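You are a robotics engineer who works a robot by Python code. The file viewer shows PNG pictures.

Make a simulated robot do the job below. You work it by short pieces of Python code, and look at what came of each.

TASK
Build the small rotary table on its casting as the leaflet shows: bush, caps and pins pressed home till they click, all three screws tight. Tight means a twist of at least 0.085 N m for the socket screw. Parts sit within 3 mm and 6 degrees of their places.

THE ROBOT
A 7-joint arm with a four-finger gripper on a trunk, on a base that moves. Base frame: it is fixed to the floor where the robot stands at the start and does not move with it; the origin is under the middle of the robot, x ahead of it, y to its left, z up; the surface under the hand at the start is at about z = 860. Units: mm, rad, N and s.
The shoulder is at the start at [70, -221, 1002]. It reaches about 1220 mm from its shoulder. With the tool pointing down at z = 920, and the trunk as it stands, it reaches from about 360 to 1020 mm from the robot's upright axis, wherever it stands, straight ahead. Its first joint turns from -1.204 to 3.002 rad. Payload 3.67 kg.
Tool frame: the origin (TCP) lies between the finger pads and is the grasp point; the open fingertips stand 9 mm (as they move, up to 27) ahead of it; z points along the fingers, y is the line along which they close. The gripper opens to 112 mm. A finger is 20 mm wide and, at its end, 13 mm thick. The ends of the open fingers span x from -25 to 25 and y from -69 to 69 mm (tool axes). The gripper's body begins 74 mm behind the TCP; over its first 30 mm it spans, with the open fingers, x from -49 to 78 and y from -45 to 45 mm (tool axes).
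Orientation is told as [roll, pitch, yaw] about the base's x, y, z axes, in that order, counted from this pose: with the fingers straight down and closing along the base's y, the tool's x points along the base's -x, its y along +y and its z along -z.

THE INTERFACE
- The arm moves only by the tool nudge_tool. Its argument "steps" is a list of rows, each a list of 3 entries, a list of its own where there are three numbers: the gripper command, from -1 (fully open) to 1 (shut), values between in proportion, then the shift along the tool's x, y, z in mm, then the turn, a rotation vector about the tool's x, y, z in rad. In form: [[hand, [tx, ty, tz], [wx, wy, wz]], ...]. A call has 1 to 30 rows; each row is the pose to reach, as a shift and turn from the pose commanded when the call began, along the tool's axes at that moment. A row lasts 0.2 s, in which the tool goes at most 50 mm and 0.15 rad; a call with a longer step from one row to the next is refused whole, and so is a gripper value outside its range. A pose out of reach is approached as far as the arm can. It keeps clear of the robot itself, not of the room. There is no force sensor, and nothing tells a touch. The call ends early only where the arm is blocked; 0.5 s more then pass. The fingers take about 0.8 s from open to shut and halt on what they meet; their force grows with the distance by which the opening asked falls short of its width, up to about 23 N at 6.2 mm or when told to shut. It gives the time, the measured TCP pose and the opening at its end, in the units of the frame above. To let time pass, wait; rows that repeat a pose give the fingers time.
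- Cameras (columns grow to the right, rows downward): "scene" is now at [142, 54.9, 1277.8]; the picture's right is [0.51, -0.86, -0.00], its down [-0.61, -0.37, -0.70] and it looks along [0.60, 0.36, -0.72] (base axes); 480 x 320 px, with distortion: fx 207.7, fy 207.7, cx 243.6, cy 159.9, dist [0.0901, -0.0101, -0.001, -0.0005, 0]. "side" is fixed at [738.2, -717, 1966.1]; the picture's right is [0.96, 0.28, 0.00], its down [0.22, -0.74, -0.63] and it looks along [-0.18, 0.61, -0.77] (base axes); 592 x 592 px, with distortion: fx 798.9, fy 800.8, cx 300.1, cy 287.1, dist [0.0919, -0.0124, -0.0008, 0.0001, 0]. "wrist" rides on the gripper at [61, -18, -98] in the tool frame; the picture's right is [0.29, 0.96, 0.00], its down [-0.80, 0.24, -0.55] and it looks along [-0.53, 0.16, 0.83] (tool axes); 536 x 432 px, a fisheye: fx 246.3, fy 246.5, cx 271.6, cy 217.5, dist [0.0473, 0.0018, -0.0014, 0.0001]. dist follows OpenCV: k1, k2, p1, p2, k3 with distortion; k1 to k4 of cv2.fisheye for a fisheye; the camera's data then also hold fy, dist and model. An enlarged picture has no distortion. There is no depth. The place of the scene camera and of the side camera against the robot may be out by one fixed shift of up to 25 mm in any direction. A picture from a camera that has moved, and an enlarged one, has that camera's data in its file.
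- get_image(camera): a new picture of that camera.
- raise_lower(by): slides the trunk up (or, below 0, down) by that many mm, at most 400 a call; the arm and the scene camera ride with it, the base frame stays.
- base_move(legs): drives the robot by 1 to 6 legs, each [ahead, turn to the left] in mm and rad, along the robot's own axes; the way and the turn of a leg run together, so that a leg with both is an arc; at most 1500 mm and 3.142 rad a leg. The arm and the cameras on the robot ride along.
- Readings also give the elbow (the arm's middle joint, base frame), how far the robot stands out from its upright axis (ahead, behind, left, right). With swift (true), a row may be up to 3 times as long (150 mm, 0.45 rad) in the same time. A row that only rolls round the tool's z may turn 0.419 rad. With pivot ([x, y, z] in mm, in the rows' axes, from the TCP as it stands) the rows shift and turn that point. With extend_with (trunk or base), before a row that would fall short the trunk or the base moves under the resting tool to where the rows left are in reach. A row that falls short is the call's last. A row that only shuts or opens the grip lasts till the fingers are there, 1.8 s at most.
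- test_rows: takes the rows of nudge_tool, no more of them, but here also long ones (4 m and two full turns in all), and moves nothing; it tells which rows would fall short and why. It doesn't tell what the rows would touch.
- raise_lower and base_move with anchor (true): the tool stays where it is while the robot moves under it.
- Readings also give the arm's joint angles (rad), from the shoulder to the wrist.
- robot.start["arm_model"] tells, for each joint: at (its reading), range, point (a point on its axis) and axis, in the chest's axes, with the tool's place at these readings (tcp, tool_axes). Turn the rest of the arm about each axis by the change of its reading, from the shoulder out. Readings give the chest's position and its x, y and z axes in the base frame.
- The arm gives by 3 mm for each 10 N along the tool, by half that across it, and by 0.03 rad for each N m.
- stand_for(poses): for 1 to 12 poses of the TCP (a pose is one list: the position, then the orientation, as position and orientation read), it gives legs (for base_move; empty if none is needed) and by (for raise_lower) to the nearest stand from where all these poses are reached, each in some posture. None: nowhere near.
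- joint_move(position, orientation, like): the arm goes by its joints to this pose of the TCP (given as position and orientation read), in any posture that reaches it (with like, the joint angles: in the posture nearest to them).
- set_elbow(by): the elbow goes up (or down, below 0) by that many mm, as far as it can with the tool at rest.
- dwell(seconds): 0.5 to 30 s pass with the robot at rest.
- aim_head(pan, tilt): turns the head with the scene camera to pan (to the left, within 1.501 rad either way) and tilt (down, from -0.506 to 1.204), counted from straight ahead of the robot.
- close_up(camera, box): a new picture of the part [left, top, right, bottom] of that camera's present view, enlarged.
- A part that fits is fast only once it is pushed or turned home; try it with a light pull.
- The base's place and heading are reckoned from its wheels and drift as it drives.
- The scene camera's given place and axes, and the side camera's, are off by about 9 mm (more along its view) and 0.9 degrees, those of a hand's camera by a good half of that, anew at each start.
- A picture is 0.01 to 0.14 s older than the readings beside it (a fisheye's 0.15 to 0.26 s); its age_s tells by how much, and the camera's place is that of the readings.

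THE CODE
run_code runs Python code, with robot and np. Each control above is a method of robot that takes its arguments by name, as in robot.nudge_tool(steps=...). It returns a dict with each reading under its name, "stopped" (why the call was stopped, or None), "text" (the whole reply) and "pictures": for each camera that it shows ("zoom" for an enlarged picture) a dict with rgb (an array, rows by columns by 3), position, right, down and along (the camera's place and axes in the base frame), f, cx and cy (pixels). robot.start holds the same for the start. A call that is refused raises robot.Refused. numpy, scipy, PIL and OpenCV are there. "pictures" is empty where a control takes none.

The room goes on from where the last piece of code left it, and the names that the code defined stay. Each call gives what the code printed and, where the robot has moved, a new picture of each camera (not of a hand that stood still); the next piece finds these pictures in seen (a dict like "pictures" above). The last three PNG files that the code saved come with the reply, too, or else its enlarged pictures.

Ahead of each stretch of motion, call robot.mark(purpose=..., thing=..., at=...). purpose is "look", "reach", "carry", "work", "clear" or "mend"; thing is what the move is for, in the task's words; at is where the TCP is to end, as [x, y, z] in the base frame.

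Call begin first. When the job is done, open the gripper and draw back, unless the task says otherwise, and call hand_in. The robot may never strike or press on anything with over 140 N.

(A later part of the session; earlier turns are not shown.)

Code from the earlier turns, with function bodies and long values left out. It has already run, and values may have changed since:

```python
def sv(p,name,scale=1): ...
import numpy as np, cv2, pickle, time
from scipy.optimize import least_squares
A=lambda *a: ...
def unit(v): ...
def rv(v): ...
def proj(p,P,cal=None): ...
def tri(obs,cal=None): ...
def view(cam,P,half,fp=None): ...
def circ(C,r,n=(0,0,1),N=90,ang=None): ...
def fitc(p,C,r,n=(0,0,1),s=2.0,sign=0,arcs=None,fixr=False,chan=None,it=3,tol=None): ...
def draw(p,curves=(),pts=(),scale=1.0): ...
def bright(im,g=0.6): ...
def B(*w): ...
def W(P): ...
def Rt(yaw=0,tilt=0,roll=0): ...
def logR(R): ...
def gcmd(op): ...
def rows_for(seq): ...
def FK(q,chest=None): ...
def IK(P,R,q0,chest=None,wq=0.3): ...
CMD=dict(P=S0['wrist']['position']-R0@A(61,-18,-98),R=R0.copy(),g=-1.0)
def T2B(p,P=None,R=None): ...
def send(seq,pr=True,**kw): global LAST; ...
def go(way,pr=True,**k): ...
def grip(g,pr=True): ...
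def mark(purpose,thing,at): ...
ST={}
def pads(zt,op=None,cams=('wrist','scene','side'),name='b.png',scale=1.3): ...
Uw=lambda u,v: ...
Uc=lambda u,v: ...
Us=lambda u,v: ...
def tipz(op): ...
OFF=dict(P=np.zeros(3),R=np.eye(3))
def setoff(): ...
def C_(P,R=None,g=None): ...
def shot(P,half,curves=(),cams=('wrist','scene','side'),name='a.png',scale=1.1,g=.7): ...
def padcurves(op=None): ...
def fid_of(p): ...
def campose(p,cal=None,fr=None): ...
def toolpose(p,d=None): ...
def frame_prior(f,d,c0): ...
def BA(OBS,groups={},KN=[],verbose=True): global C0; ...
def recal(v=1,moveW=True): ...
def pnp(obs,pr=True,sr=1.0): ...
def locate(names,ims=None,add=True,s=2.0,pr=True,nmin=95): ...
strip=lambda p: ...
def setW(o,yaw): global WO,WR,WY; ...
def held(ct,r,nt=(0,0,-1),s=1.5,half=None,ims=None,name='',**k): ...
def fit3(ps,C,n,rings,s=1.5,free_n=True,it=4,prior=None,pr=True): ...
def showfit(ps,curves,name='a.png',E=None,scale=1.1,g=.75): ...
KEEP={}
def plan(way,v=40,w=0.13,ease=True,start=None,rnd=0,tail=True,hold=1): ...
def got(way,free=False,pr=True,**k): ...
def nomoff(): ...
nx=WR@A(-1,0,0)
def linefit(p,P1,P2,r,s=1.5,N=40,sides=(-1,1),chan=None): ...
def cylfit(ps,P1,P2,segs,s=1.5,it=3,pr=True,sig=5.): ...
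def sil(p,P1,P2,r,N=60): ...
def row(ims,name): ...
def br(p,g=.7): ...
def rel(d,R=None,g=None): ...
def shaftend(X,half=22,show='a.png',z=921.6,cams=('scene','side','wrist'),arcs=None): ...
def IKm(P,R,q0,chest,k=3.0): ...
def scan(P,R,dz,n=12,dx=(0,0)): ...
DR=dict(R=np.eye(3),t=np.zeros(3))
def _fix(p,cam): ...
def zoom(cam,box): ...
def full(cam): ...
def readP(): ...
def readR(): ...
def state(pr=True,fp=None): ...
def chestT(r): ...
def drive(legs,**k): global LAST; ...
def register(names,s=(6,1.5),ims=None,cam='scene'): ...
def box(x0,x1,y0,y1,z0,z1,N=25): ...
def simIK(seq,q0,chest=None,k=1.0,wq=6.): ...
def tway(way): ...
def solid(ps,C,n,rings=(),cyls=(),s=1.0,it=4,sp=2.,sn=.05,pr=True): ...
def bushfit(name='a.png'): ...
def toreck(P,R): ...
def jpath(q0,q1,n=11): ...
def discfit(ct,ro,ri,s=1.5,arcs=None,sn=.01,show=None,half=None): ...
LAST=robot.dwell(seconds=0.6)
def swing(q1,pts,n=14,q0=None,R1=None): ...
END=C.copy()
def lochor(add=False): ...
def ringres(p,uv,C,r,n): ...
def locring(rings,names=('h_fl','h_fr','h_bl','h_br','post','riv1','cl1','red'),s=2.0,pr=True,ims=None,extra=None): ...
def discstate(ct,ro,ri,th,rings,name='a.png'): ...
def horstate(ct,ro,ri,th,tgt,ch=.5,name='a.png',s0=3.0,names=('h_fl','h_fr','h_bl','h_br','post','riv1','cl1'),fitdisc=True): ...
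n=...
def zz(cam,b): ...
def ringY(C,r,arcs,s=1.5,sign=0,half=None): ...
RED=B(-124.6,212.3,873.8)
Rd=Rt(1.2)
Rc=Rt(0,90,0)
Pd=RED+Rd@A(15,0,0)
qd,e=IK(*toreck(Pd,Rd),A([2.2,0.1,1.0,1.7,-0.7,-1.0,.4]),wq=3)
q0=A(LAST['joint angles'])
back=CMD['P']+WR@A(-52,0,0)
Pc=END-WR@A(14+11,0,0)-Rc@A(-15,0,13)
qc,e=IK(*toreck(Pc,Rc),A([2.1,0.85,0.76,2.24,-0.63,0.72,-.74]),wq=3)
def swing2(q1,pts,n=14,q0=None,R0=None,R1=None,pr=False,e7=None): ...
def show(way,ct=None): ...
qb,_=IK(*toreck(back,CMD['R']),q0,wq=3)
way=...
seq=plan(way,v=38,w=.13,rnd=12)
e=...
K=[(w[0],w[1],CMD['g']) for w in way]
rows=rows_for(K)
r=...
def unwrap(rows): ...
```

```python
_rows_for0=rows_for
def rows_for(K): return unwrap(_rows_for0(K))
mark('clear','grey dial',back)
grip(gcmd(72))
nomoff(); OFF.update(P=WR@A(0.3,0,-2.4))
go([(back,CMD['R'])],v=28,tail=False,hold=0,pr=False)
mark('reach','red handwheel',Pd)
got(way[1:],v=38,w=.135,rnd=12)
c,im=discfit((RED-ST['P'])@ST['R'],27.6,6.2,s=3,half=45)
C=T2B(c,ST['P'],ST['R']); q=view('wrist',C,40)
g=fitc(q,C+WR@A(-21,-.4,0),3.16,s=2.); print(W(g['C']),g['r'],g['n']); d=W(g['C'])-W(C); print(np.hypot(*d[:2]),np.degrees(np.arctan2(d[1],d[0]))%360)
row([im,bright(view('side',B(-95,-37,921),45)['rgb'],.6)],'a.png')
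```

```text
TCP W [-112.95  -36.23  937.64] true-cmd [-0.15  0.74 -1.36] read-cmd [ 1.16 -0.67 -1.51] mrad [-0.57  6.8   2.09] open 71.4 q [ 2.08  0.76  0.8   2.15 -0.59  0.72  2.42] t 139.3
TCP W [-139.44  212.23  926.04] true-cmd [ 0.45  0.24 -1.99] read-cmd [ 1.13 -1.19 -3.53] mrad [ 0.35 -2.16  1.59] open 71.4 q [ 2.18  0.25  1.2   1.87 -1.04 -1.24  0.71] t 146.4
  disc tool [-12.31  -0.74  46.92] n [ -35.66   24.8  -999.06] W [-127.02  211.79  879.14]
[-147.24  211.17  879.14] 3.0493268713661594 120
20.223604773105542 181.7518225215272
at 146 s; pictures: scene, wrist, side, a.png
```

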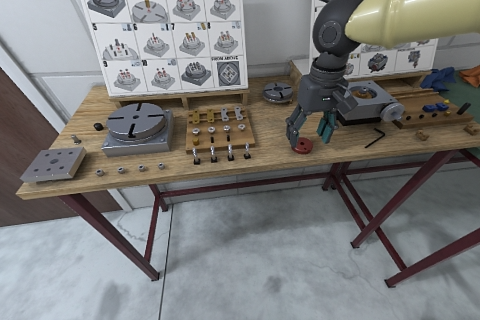

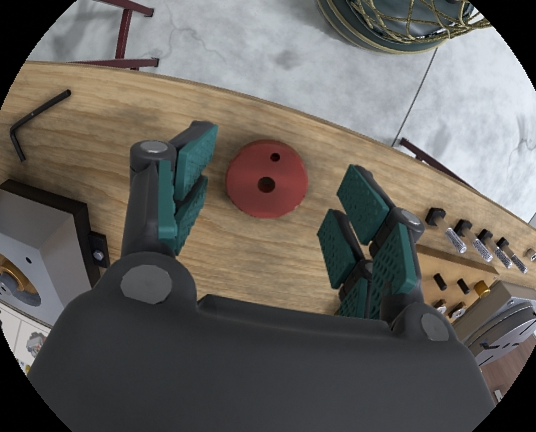

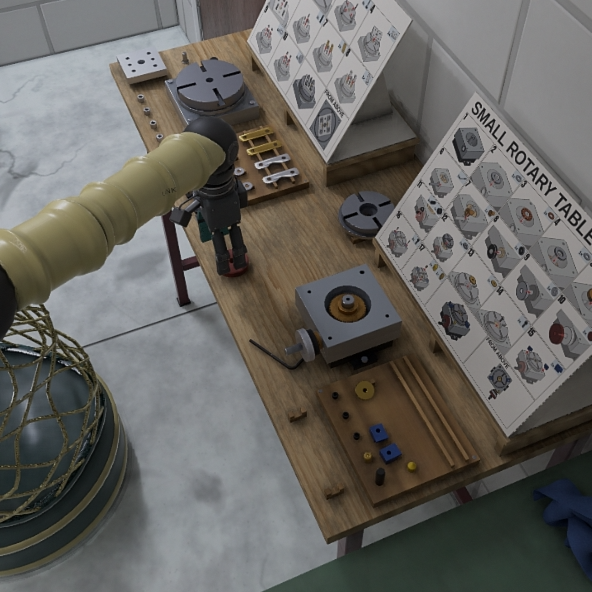

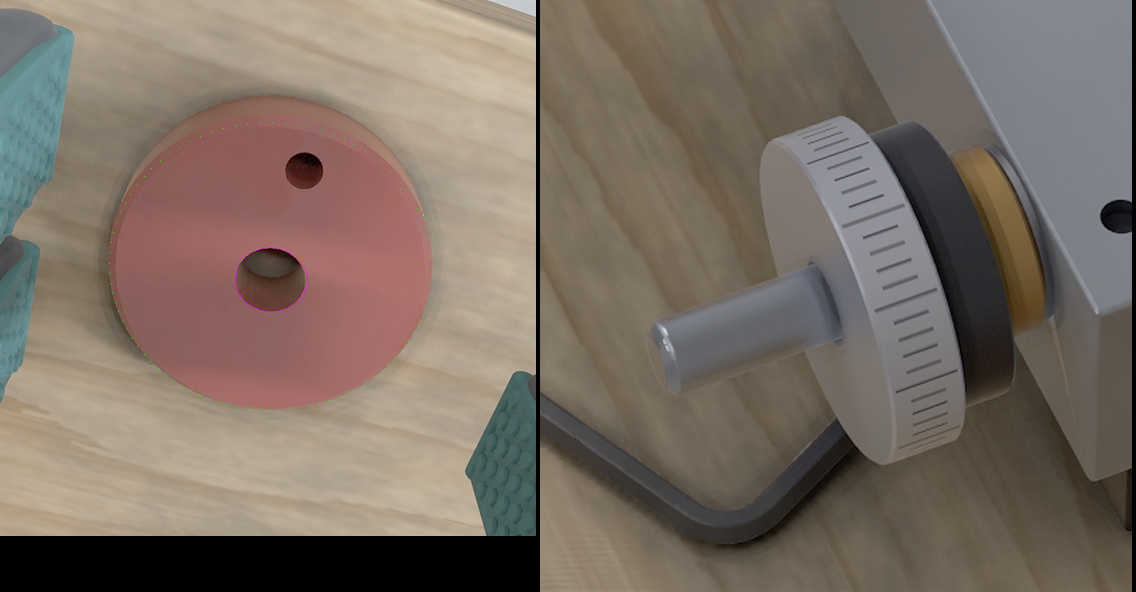

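```python
q=view('wrist',RED,40)
f=fitc(q,RED,6.2,s=2.); g=fitc(q,RED+WR@A(-21,-.4,0),3.16,s=2.); h=fitc(q,f['C']-A(0,0,1.5),29,s=1.0)
print(W(f['C']),f['r'],W(g['C']),g['r'],W(h['C']),h['r'],h['n']); d=W(g['C'])-W(f['C']); print(np.hypot(*d[:2]),np.degrees(np.arctan2(d[1],d[0]))%360)
sv(draw(br(q,.7),[circ(f['C'],f['r']),circ(g['C'],g['r']),circ(h['C'],h['r'])],[h['uv']]),'a.png',scale=1.5)
```

```text
[-124.38  212.41  873.8 ] 6.249211647914476 [-145.4   211.86  873.8 ] 3.1651307495558973 [-124.39  212.38  872.3 ] 29.008633033628495 116
21.02986480138187 181.49965571690754
at 146 s; pictures: a.png
```

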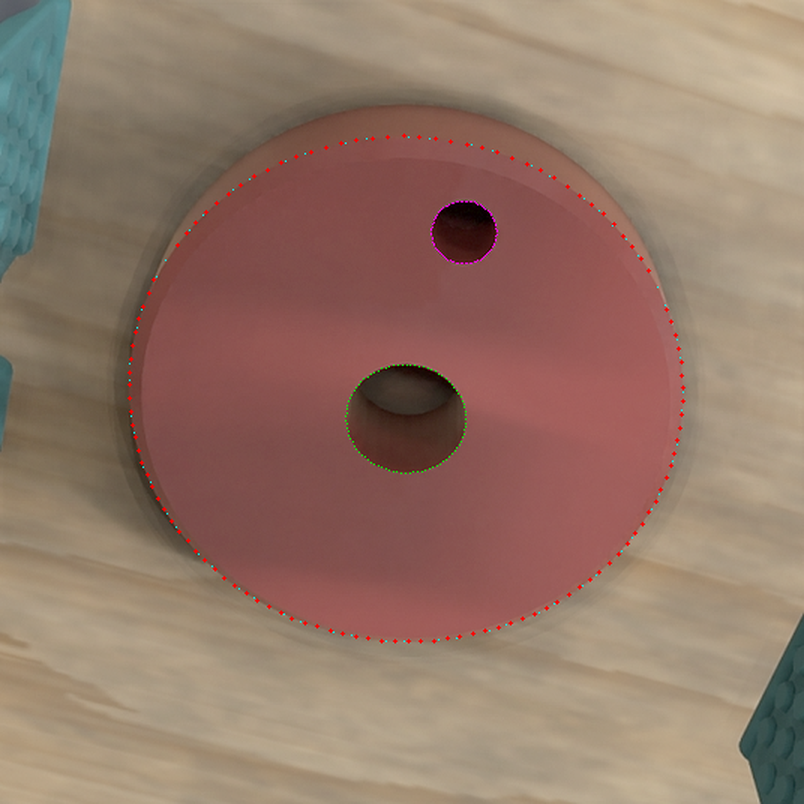

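```python
RED=f['C']
def redfit(ct,s=1.5,pr=True,arcs=None):
    C=T2B(ct,ST['P'],ST['R']); q=view('wrist',C,42); n=-ST['R'][:,2]
    C,n,E=solid([q],C,n,rings=[(0,29,-1.5,arcs),(0,6.25,0,None)],s=s,it=5,sn=.01,sp=1,pr=False); c=(C-ST['P'])@ST['R']
    x=unit(ST['R'][:,0]-n*(n@ST['R'][:,0])); g=fitc(q,C+21*x,3.16,n,s=2.); d=(g['C']-C)@ST['R']
    if pr: print('  wheel tool',c,'n',n@ST['R']*1000,'W',W(C),'hole',d,np.linalg.norm(d),'deg',np.degrees(np.arctan2(d[1],d[0])),'W',W(g['C'])-W(C))
    return c,draw(br(q,.6),[circ(C-1.5*n,29,n),circ(C,6.25,n),circ(g['C'],g['r'],n)])
setoff()
Rd=Rt(1.5)
Pg=RED+Rd@A(15,0,0); Pg[2]=886.6
mark('reach','red handwheel',Pg)
got([(Pg+A(0,0,18),Rd),(Pg,Rd,gcmd(70))],v=22)
c,im=redfit((RED-ST['P'])@ST['R'])
row([im,bright(view('side',RED,60)['rgb'],.7),bright(view('scene',RED,60)['rgb'],.7)],'a.png')
```

```text
TCP W [-138.98  212.01  887.74] true-cmd [ 0.85  0.23 -1.48] read-cmd [ 1.03  0.08 -2.83] mrad [ 1.14 -2.63 -4.89] open 70.0 q [ 2.15  0.23  1.16  1.89 -1.08 -1.19  0.73] t 147.7
  wheel tool [-14.27  -0.83  13.71] n [  -7.22    3.08 -999.97] W [-124.68  211.47  874.04] hole [21.05  0.01 -0.15] 21.05041135783496 deg 0.014585461310447719 W [-21.05  -0.41   0.14]
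at 148 s; pictures: scene, wrist, side, a.png
```

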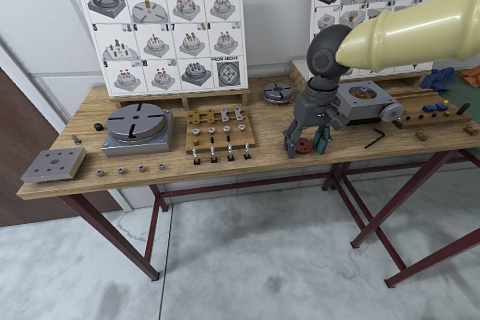

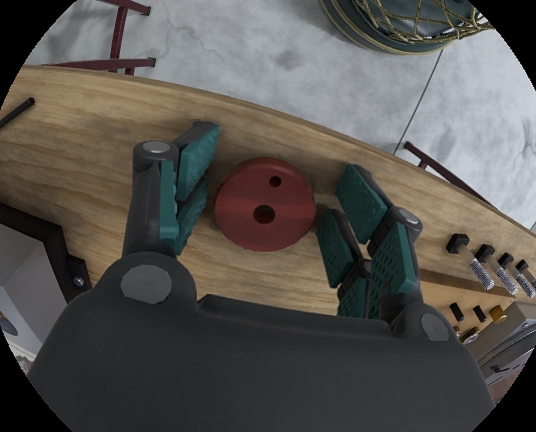

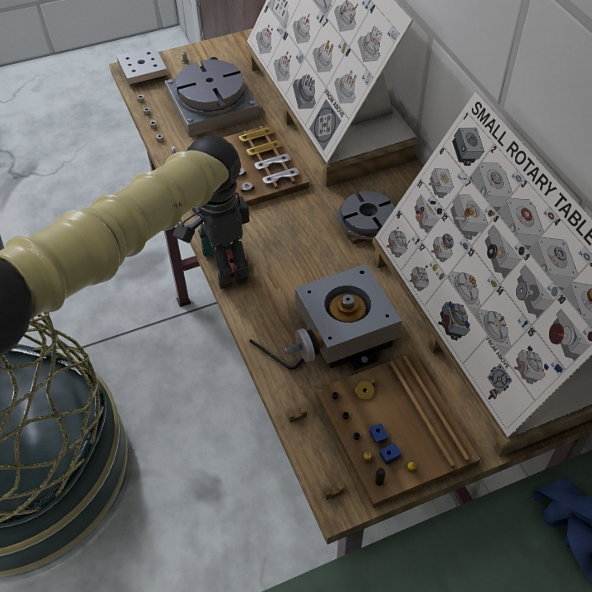

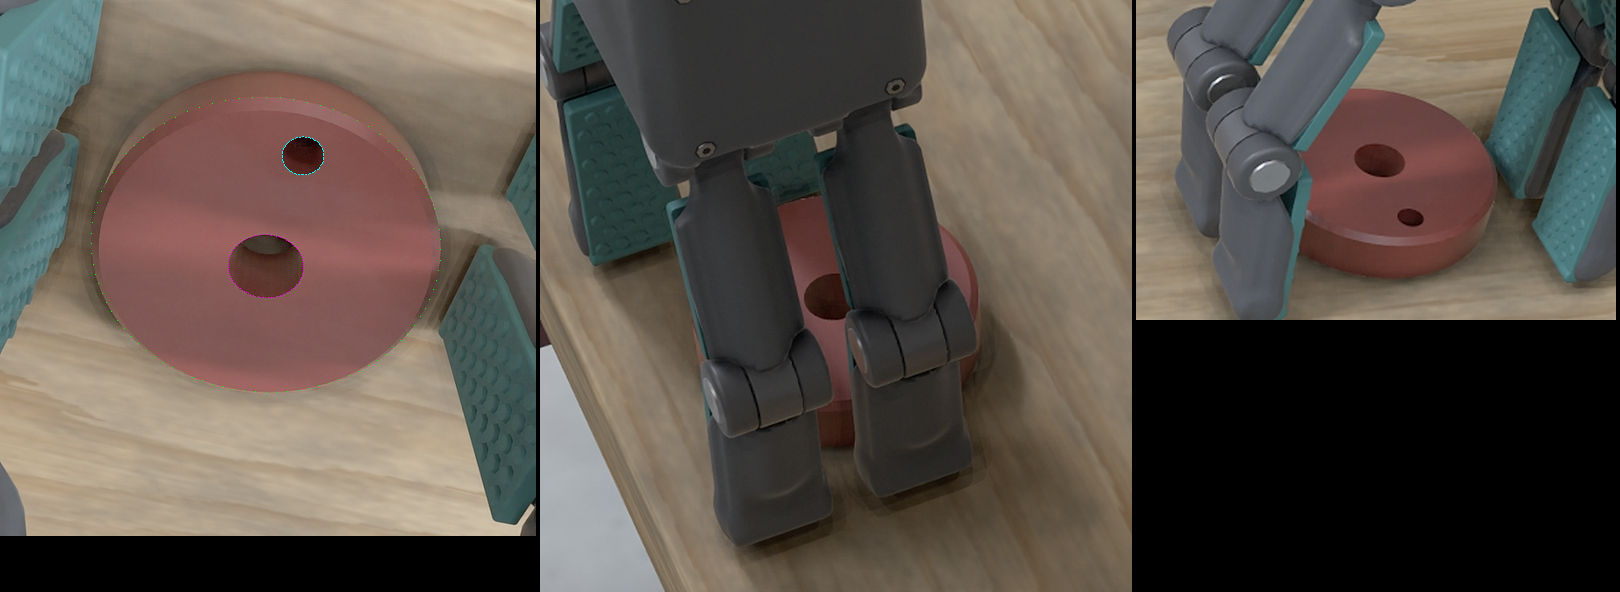

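```python
grip(gcmd(44))
mark('carry','red handwheel',Pg+A(0,0,26))
go([rel([-2,-3,24])],v=20)
ct,im=redfit(c)
row([im,bright(view('scene',T2B(ct,ST['P'],ST['R']),60)['rgb'],.7)],'a.png')
th=14
Pc=END-WR@A(th+11,0,0)-Rc@ct
q0=A(LAST['joint angles'])
qc,e=IK(*toreck(Pc,Rc),A([2.05,0.85,0.8,2.24,-0.72,0.72,-.7]),wq=3); print(W(Pc),qc,e)
up=CMD['P']+WR@A(-2,-6,14)
way=[(up,CMD['R'])]+swing2(qc,[up,B(-152,160,942),B(-178,50,935),B(-188,-26,912)],R1=Rc,n=12)+[(Pc,Rc)]
show(way,ct); print(tway(way))
```

```text
TCP W [-139.06  212.22  887.37] true-cmd [ 0.77  0.44 -1.85] read-cmd [-0.13  1.18 -3.43] mrad [ 2.1  -1.22 -4.34] open 58.1 q [ 2.15  0.23  1.16  1.89 -1.08 -1.19  0.73] t 148.5
TCP W [-142.47  208.5   910.69] true-cmd [-0.65 -0.28 -2.53] read-cmd [-0.42 -1.07 -1.73] mrad [ 3.01 -1.19 -4.53] open 58.1 q [ 2.17  0.25  1.18  1.89 -1.05 -1.22  0.71] t 149.9
  wheel tool [-14.99   0.12  12.79] n [  -4.75    2.14 -999.99] W [-127.5   208.96  897.89] hole [21.05  0.03 -0.1 ] 21.049414369051682 deg 0.07937178160466068 W [-21.05  -0.39   0.12]
[-162.29  -37.75  906.53] [ 2.05  0.85  0.77  2.23 -0.67  0.75 -0.74] 0.005461957010135136
[-144.  203.  927.] [-0. -0. -1.] tip [-144.  203.  901.] box [ -95.  204. 1017.] cam [-228.  183. 1015.] [-129.  203.  914.]
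[-147.  184.  934.] [ 0.11  0.13 -0.99] tip [-144.  188.  908.] box [-109.  176. 1028.] cam [-240.  149. 1008.] [-131.  187.  923.]
[-151.  166.  940.] [ 0.23  0.25 -0.94] tip [-145.  172.  916.] box [-125.  148. 1037.] cam [-250.  119.  997.] [-134.  170.  932.]
[-155.  147.  941.] [ 0.35  0.35 -0.87] tip [-146.  156.  918.] box [-142.  119. 1039.] cam [-260.   93.  979.] [-137.  152.  936.]
[-160.  127.  940.] [ 0.46  0.42 -0.78] tip [-148.  138.  920.] box [-160.   92. 1036.] cam [-268.   70.  958.] [-141.  133.  938.]
[-164.  108.  939.] [ 0.58  0.46 -0.67] tip [-149.  120.  921.] box [-179.   66. 1031.] cam [-274.   51.  936.] [-146.  114.  940.]
[-169.   88.  937.] [ 0.68  0.47 -0.55] tip [-151.  101.  923.] box [-199.   43. 1024.] cam [-279.   36.  916.] [-150.   94.  942.]
[-173.   69.  936.] [ 0.78  0.45 -0.43] tip [-153.   81.  925.] box [-218.   23. 1016.] cam [-281.   23.  897.] [-156.   73.  943.]
[-178.   50.  935.] [ 0.86  0.4  -0.32] tip [-156.   60.  927.] box [-236.    7. 1008.] cam [-282.   10.  881.] [-161.   53.  944.]
[-181.   31.  929.] [ 0.92  0.32 -0.22] tip [-157.   39.  923.] box [-250.   -5.  996.] cam [-280.   -2.  864.] [-165.   33.  941.]
[-183.   12.  923.] [ 0.96  0.22 -0.14] tip [-158.   18.  920.] box [-262.  -15.  984.] cam [-279.  -14.  849.] [-168.   13.  936.]
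[-186.   -7.  918.] [ 0.99  0.12 -0.06] tip [-160.   -4.  916.] box [-271.  -21.  972.] cam [-277.  -29.  837.] [-172.   -7.  932.]
[-188.  -26.  912.] [1. 0. 0.] tip [-162.  -26.  912.] box [-278.  -26.  961.] cam [-276.  -44.  827.] [-175.  -26.  927.]
[-162.  -38.  907.] [ 1.  0. -0.] tip [-136.  -38.  907.] box [-252.  -38.  956.] cam [-250.  -56.  822.] [-150.  -38.  922.]
every row is in reach
at 150 s; pictures: scene, wrist, side, a.png
```

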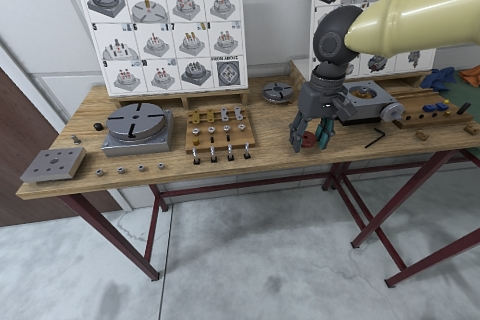

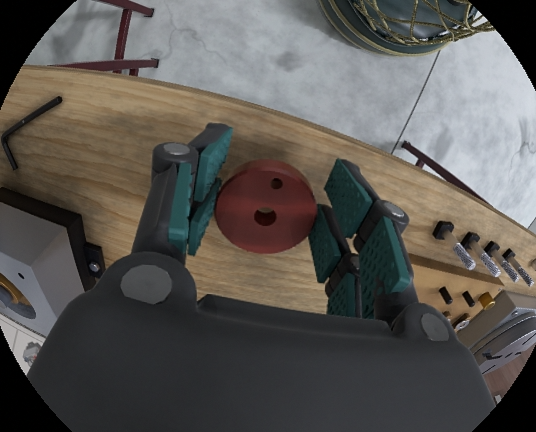

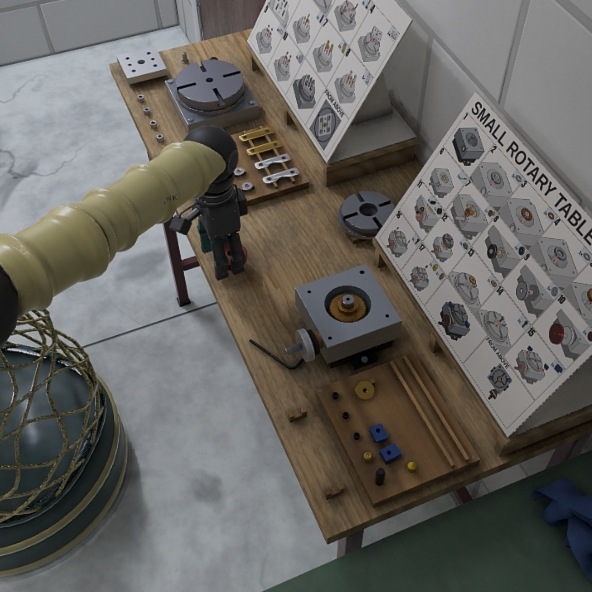

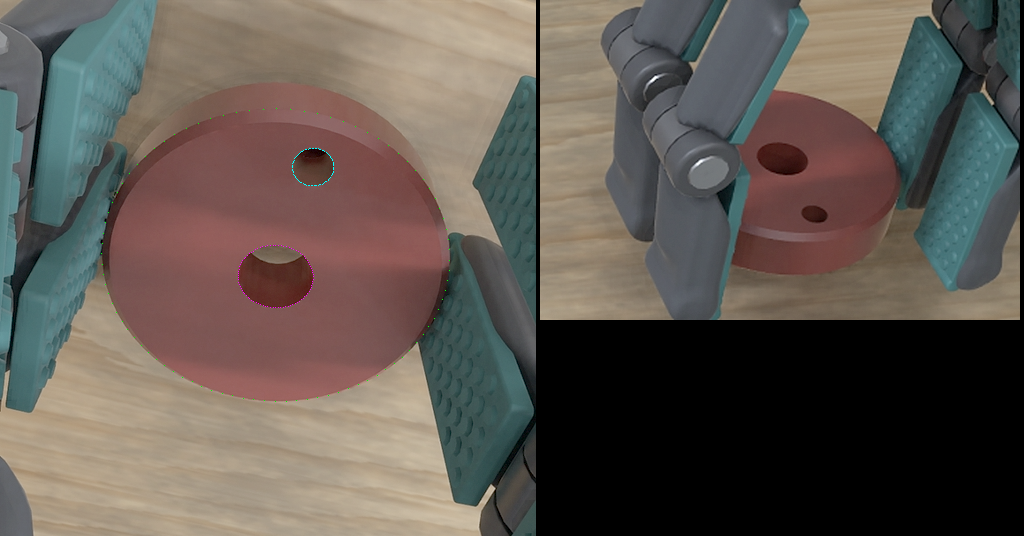

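```python
OFF.update(P=WR@A(0,0,-2.6),R=np.eye(3))
mark('carry','red handwheel',Pc)
got(way,v=33,w=.12,rnd=12)
ct,im=redfit(ct)
C=T2B(ct,ST['P'],ST['R']); ax=ST['R'][:,2]
ps=view('side',END+WR@A(-14,0,4),42); pc=view('scene',END+WR@A(-14,0,4),55)
def wheelcurves(p,C,ax): return [np.array(x) for x in sil(p,C+1.5*ax,C+12.5*ax,29)]+[circ(C,27.5,ax),circ(C,6.25,ax),circ(C+12.5*ax,29,ax)]
row([im,draw(br(ps,.7),wheelcurves(ps,C,ax)+[circ(END,4.8,nx)]),draw(br(pc,.7),wheelcurves(pc,C,ax)+[circ(END,4.8,nx)])],'a.png')
```

```text
TCP W [-162.48  -38.89  907.46] true-cmd [-0.19 -1.14 -1.67] read-cmd [ 0.2  -1.16 -2.93] mrad [ 7.33  1.67 -1.73] open 58.1 q [ 0.75  0.88  2.32  2.23 -2.85 -0.53  0.85] t 155.1
  wheel tool [-14.99   0.12  13.03] n [  -3.51    1.11 -999.99] W [-149.42  -38.9   922.43] hole [21.03  0.01 -0.07] 21.029712274070686 deg 0.024289540065712118 W [ -0.11   0.16 -21.03]
at 155 s; pictures: scene, wrist, side, a.png
```

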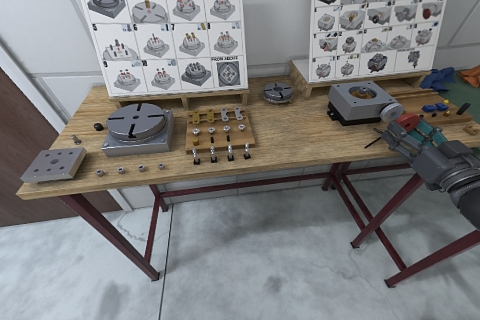

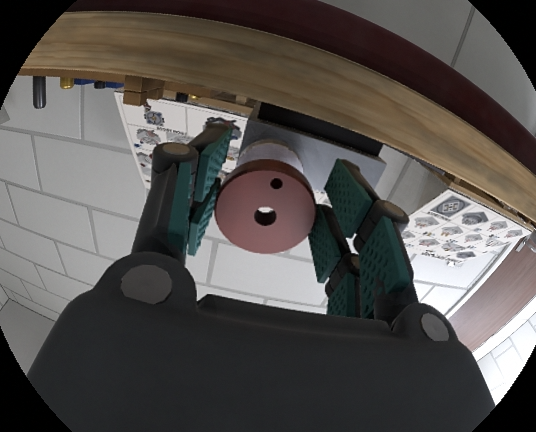

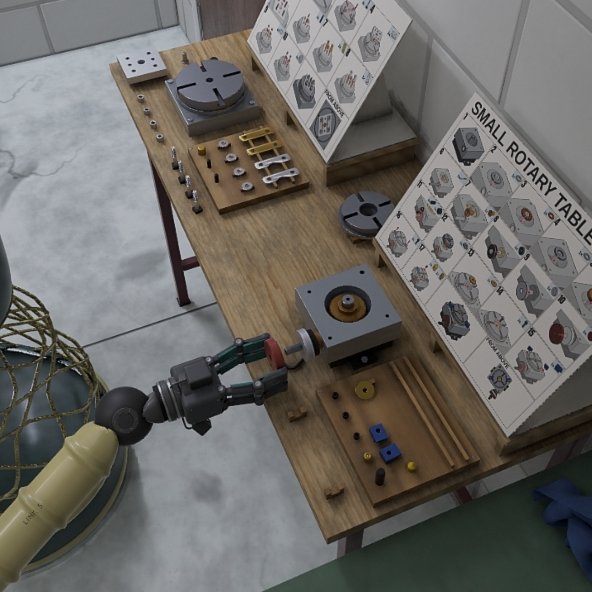

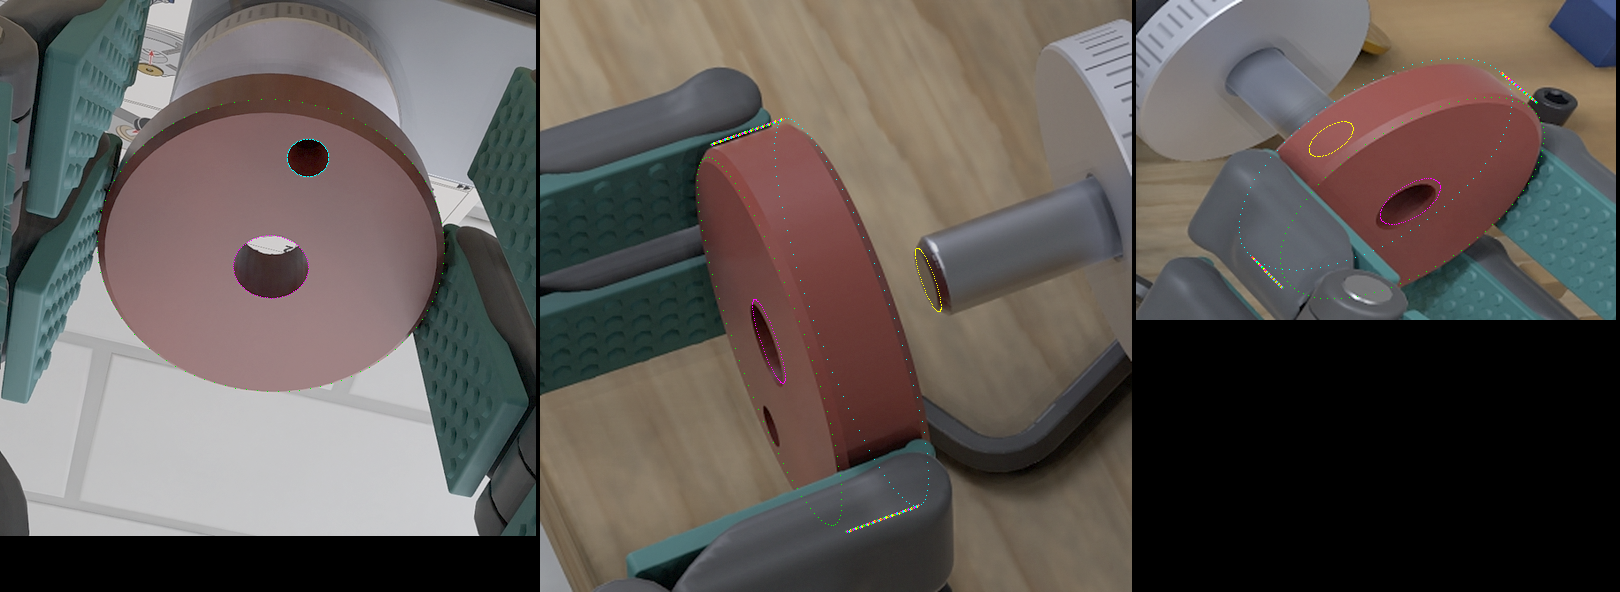

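```python
print('elbow',W(A(LAST['elbow'])), LAST['text'][:600])
ps=view('side',END+WR@A(-14,0,4),42); pc=view('scene',END+WR@A(-6,0,4),55)
ims=[]
# wheel centre hole in both still cameras
fs=fitc(ps,C,6.25,ax,1.5); fc=fitc(pc,C,6.25,ax,1.5)
Cw=tri([(ps,proj(ps,fs['C'])),(pc,proj(pc,fc['C']))]); Cw=Cw[0] if isinstance(Cw,tuple) else Cw
print('wheel hole',W(fs['C']),fs['r'],W(fc['C']),fc['r'],'tri',W(Cw))
# reference: dial face
Cd=B(-97,-37.6,921.5)
ps2=view('side',Cd,34); pc2=view('scene',Cd,45); pw=view('wrist',Cd,36)
for p,arcs in ((ps2,None),(pc2,None),(pw,[(0,360)])):
    f=fitc(p,Cd,25.5,nx,1.0); print(p['cam'],W(f['C']),f['r'],f['n']); ims.append(draw(br(p,.7),[circ(f['C'],f['r'],nx)],[f['uv']]))
row(ims,'a.png')
P1,P2=cylfit([ps2,pc2],END,END-nx*26,[(0,2,25,6),(1,12,24,6)])[:2]; print(W(P1),W(P2))
```

```text
elbow [-811.58 -188.27  762.83] t: 155.1
position: [493.7, -71.2, 905.8]
orientation: [0.911, -1.564, -0.22]
opening: 58.1
joint angles: [0.75, 0.88, 2.321, 2.231, -2.854, -0.527, 0.855]
elbow: [84.5, -602.2, 762.2]
joints allow a turn about the tool's z of: [2.443, -3.84]
trunk travel left (down, up): [-450.0, 390.0]
robot x, y, heading: [-245.1, -0.0, 0.006]
stands out: [786.0, 280.0, 300.0, 698.0]
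chest position: [-244.8, -0.9, 1002.4]
chest axes: [[1.0, 0.0042, -0.0003], [-0.0042, 1.0, 0.0004], [0.0003, -0.0004, 1.0]]
head pan, tilt: [0.539, 0.799]
wheel hole [-149.43  -37.9   920.5 ] 6.157634131976079 [-149.43  -38.68  921.01] 6.244700397486595 tri [-149.62  -38.39  921.23]
side [-97.   -37.36 920.77] 25.550539039533767 76
scene [-97.   -37.34 921.28] 25.410311318065872 91
wrist [-97.   -37.55 921.71] 25.80368940832618 63
  cyl W [-124.51  -37.55  921.59] [-98.5  -37.46 921.43] dir [999.97   3.59  -6.22] inl 0.90
[-124.51  -37.55  921.59] [-98.5  -37.46 921.43]
at 155 s; pictures: a.png
```

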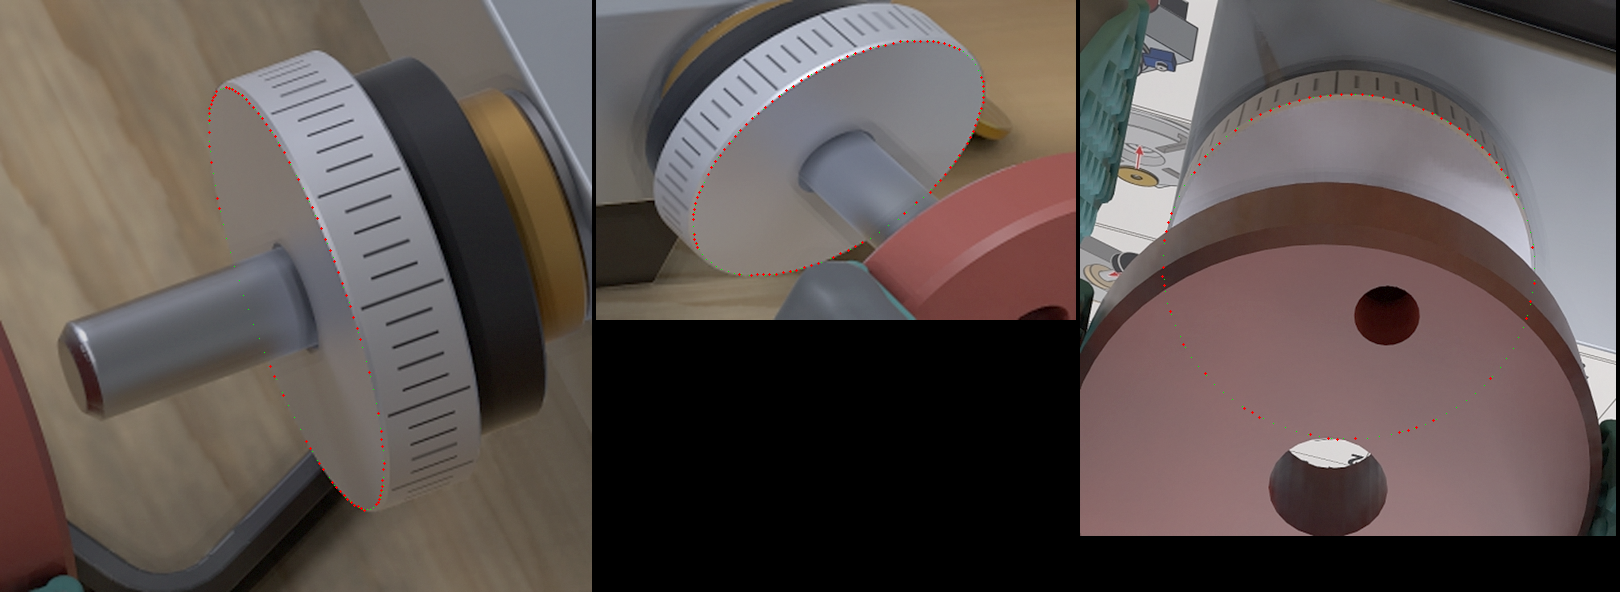

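```python
print(tway([rel([7,1,.3]),rel([17,1,.3]),rel([40,1,.3])]))
mark('carry','red handwheel',CMD['P']+WR@A(17,1,.3))
go([rel([7.5,1.0,.3])],v=6,tail=False,hold=0,pr=False)
go([rel([9.5,0,0])],v=2.5)
print('elbow',W(A(LAST['elbow'])))
c,im=redfit(ct)
C=T2B(c,ST['P'],ST['R']); ax=ST['R'][:,2]
ps=view('side',END+WR@A(0,0,4),42); pc=view('scene',END+WR@A(0,0,4),55)
fs=fitc(ps,C,6.25,ax,1.5); fc=fitc(pc,C,6.25,ax,1.5)
Cw=tri([(ps,proj(ps,fs['C'])),(pc,proj(pc,fc['C']))]); Cw=Cw[0] if isinstance(Cw,tuple) else Cw; print(W(Cw))
row([im,draw(br(ps,.7),wheelcurves(ps,Cw,ax)),draw(br(pc,.7),wheelcurves(pc,Cw,ax))],'a.png')
```

```text
every row is in reach
TCP W [-147.26  -37.79  905.37] true-cmd [-1.97 -1.04 -4.06] read-cmd [-0.24 -2.26 -1.43] mrad [ 6.56  3.51 -2.38] open 58.1 q [ 0.77  0.85  2.31  2.2  -2.85 -0.53  0.84] t 157.1
elbow [-795.72 -190.7   763.33]
  wheel tool [-14.94   0.12  12.92] n [  -3.88    0.67 -999.99] W [-134.29  -37.8   920.26] hole [21.03  0.01 -0.08] 21.02874108344502 deg 0.03912111385987144 W [ -0.16   0.15 -21.03]
[-133.59  -37.35  921.36]
at 157 s; pictures: scene, wrist, side, a.png
```

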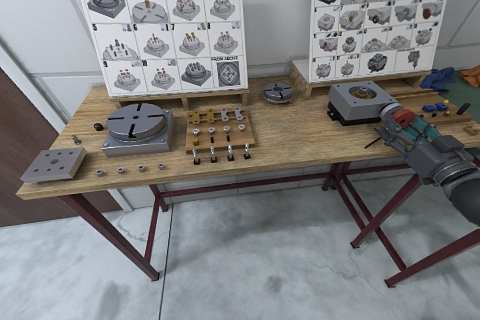

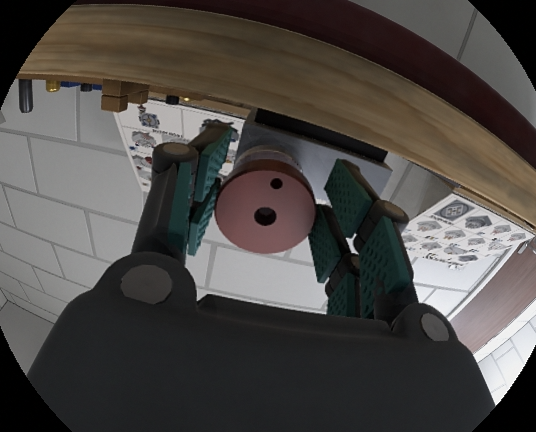

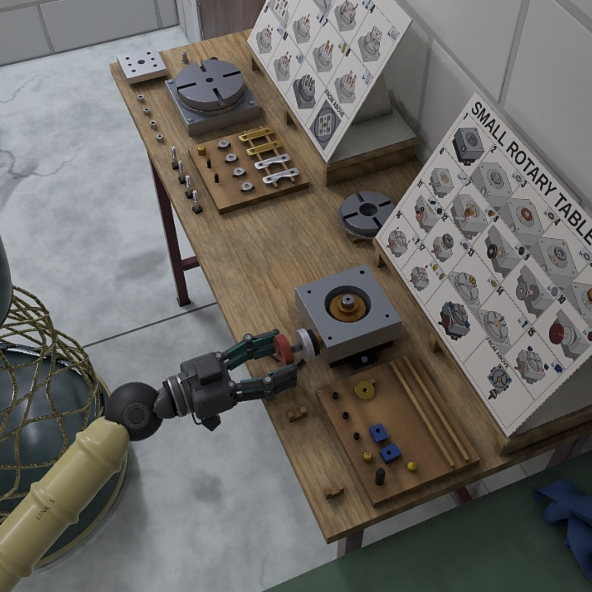

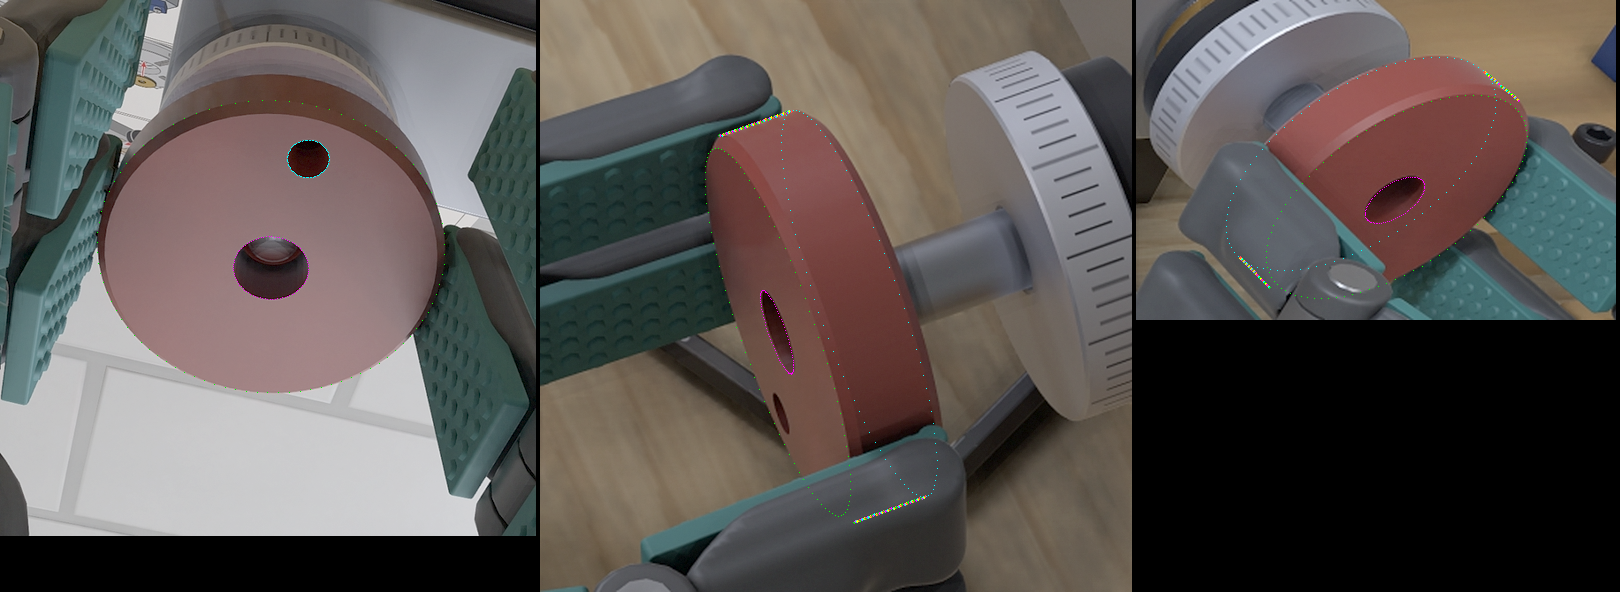

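```python
mark('carry','red handwheel',CMD['P']+WR@A(23.8,0,0))
go([rel([19,0,0])],v=11,tail=False,hold=0,pr=False)
go([rel([4.8,0,0])],v=4)
c,im=redfit(ct)
C=B(-111,-37.5,921.3); ax=-nx
ps=view('side',C+WR@A(10,0,4),42); pc=view('scene',C+WR@A(4,0,4),55)
row([im,draw(br(ps,.7),wheelcurves(ps,C,ax)),draw(br(pc,.7),wheelcurves(pc,C,ax))],'a.png')
```

```text
TCP W [-123.58  -39.08  908.5 ] true-cmd [-2.08 -2.33 -0.93] read-cmd [-1.68 -0.69 -2.03] mrad [ 5.18  1.92 -3.31] open 58.1 q [ 0.8   0.81  2.29  2.16 -2.85 -0.54  0.83] t 158.7
  wheel tool [-14.83   0.08  12.75] n [    0.97    -0.3  -1000.  ] W [-110.79  -39.12  923.31] hole [21.01  0.04  0.02] 21.011762614860167 deg 0.11994059961342726 W [ -0.02   0.15 -21.01]
at 159 s; pictures: scene, wrist, side, a.png
```

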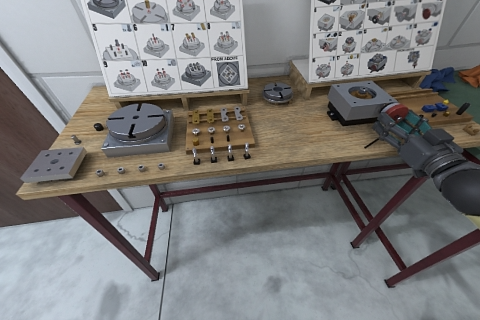

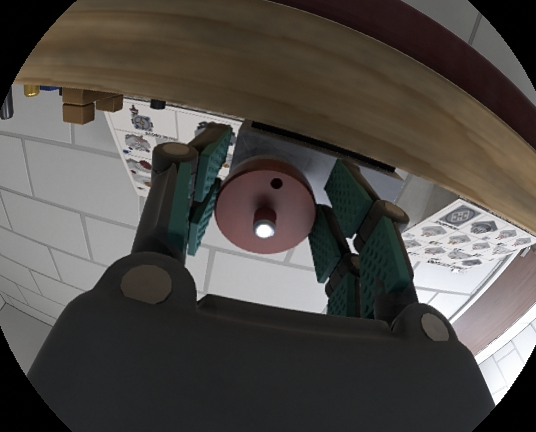

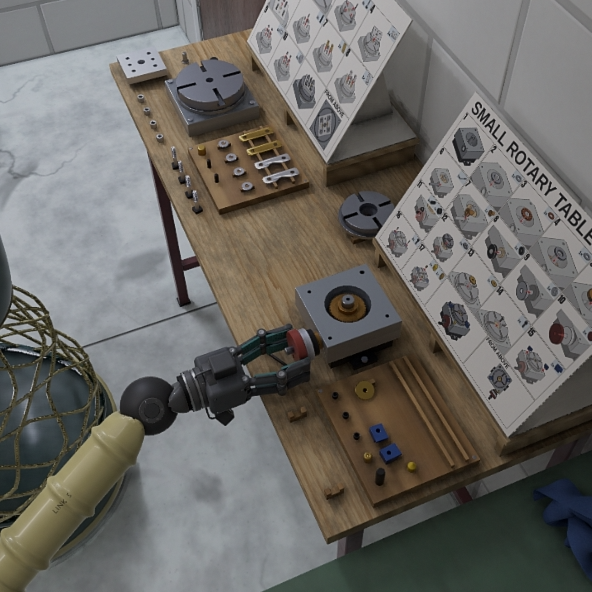

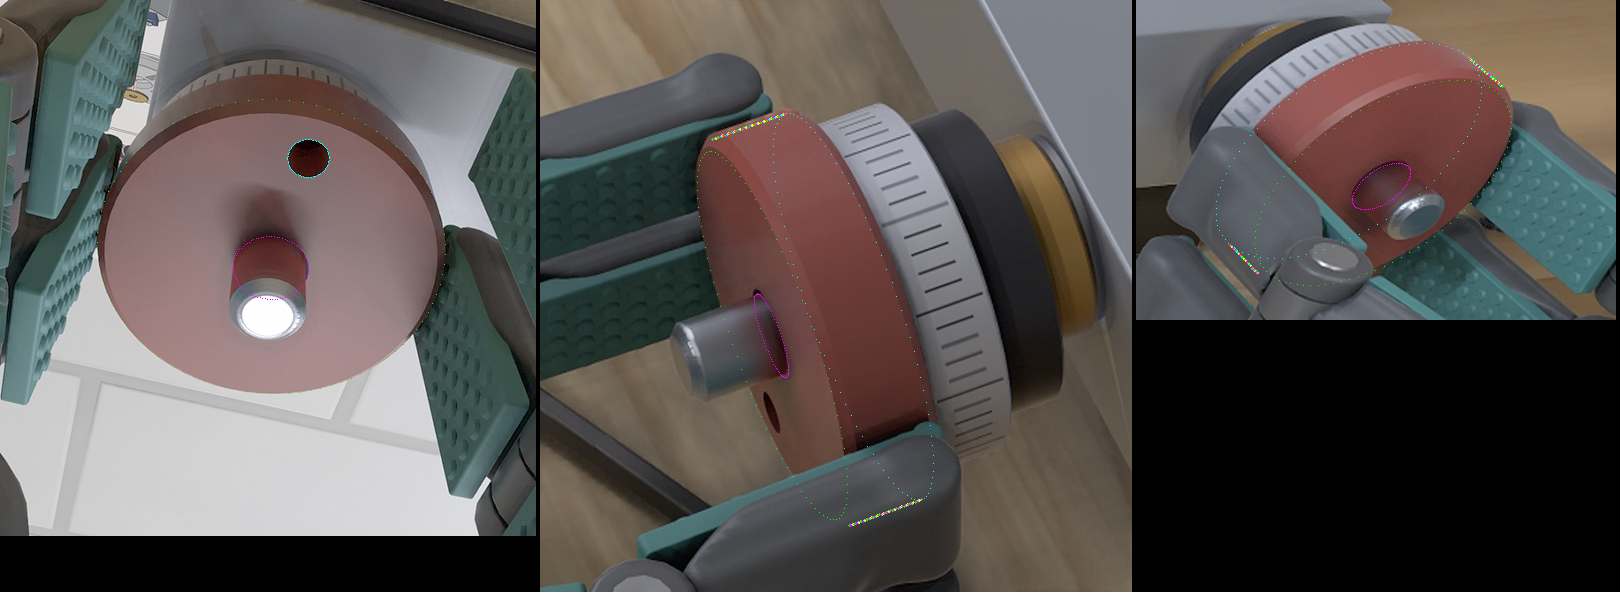

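```python
H=B(-75,-270,909.5)
ps=view('side',H-A(0,0,17),30); pc=view('scene',H-A(0,0,17),40); pk=KEEP['handle']
P1,P2=cylfit([ps,pk],H,H-A(0,0,33),[(0,3,31,6),(1,3,31,6)])[:2]
ims=[draw(br(p,.55),[np.array(x) for x in sil(p,P1,P2,6)]+[circ(P1,5),circ(P2,6)]) for p in (ps,pc,pk)]
row(ims,'a.png')
```

```text
cyl W [ -75.16 -268.79  909.49] [ -75.94 -271.26  876.49] dir [ -23.35  -74.6  -996.94] inl 0.50
at 159 s; pictures: a.png
```

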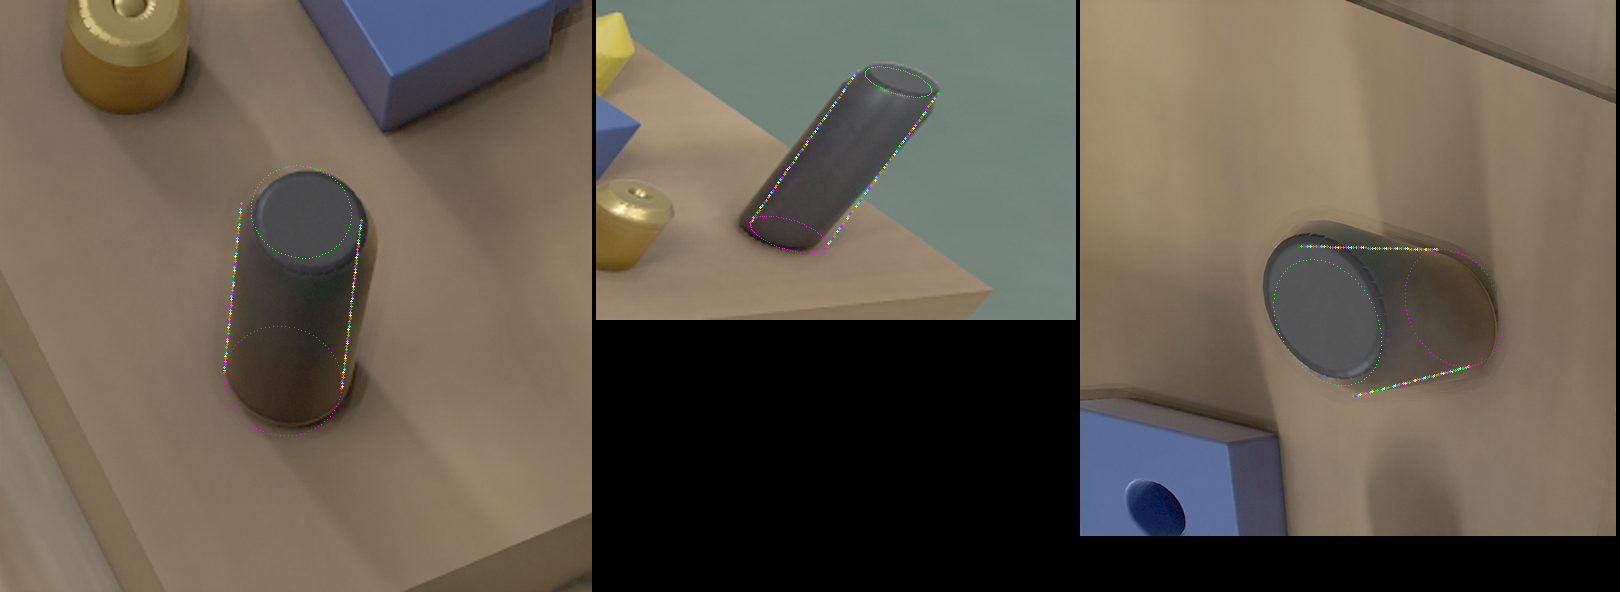

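```python
for r in (6.5,):
    C,n,E=solid([ps,pc,pk],B(-74.8,-270,909.5),A(0,0,1.),rings=[(0,r-1.2,0,None),(2,r-1.2,0,None)],cyls=[(0,-30,-3,r,(0,1)),(1,-30,-3,r,(0,1)),(2,-30,-3,r,(0,1))],s=1.0,sn=.02)
    print(W(C),n)
ims=[draw(br(p,.55),[np.array(x) for x in sil(p,C-1.5*n,C-33*n,r)]+[circ(C,r-1.2,n),circ(C-33*n,r,n)]) for p in (ps,pc,pk)]
row(ims,'a.png')
```

```text
<string>:9: RuntimeWarning: divide by zero encountered in scalar divide
Traceback (most recent call last):
  File "code113", line 2, in <module>
    C,n,E=solid([ps,pc,pk],B(-74.8,-270,909.5),A(0,0,1.),rings=[(0,r-1.2,0,None),(2,r-1.2,0,None)],cyls=[(0,-30,-3,r,(0,1)),(1,-30,-3,r,(0,1)),(2,-30,-3,r,(0,1))],s=1.0,sn=.02)
          ~~~~~^^^^^^^^^^^^^^^^^^^^^^^^^^^^^^^^^^^^^^^^^^^^^^^^^^^^^^^^^^^^^^^^^^^^^^^^^^^^^^^^^^^^^^^^^^^^^^^^^^^^^^^^^^^^^^^^^^^^^^^^^^^^^^^^^^^^^^^^^^^^^^^^^^^^^^^^^^^^^^^^^
  File "code69", line 6, in solid
    Ec=[(ps[g[0]],g[3],0,linefit(ps[g[0]],C+g[1]*n,C+g[2]*n,g[3],s,N=30,sides=g[4] if len(g)>4 else(-1,1))) for g in cyls]
                         ~~~~~~~^^^^^^^^^^^^^^^^^^^^^^^^^^^^^^^^^^^^^^^^^^^^^^^^^^^^^^^^^^^^^^^^^^^^^^^^^^
OverflowError: cannot convert float infinity to integer
at 159 s; pictures: none, as the robot has not moved
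```

```python
r=6.5
C,n,E=solid([ps,pc,pk],B(-74.8,-270,909.5),A(0,0,1.),rings=[(0,r-1.2,0,None),(2,r-1.2,0,None)],cyls=[(0,-30,-3,r),(1,-30,-3,r),(2,-30,-3,r)],s=1.0,sn=.02)
print(W(C),n)
ims=[draw(br(p,.55),[np.array(x) for x in sil(p,C-1.5*n,C-33*n,r)]+[circ(C,r-1.2,n),circ(C-33*n,r,n)]) for p in (ps,pc,pk)]
row(ims,'a.png')
```

```text
solid W [ -74.55 -269.57  909.18] n [  5.68  17.48 999.83] inl 0.49
[ -74.55 -269.57  909.18] [-0.01  0.02  1.  ]
at 159 s; pictures: a.png
```

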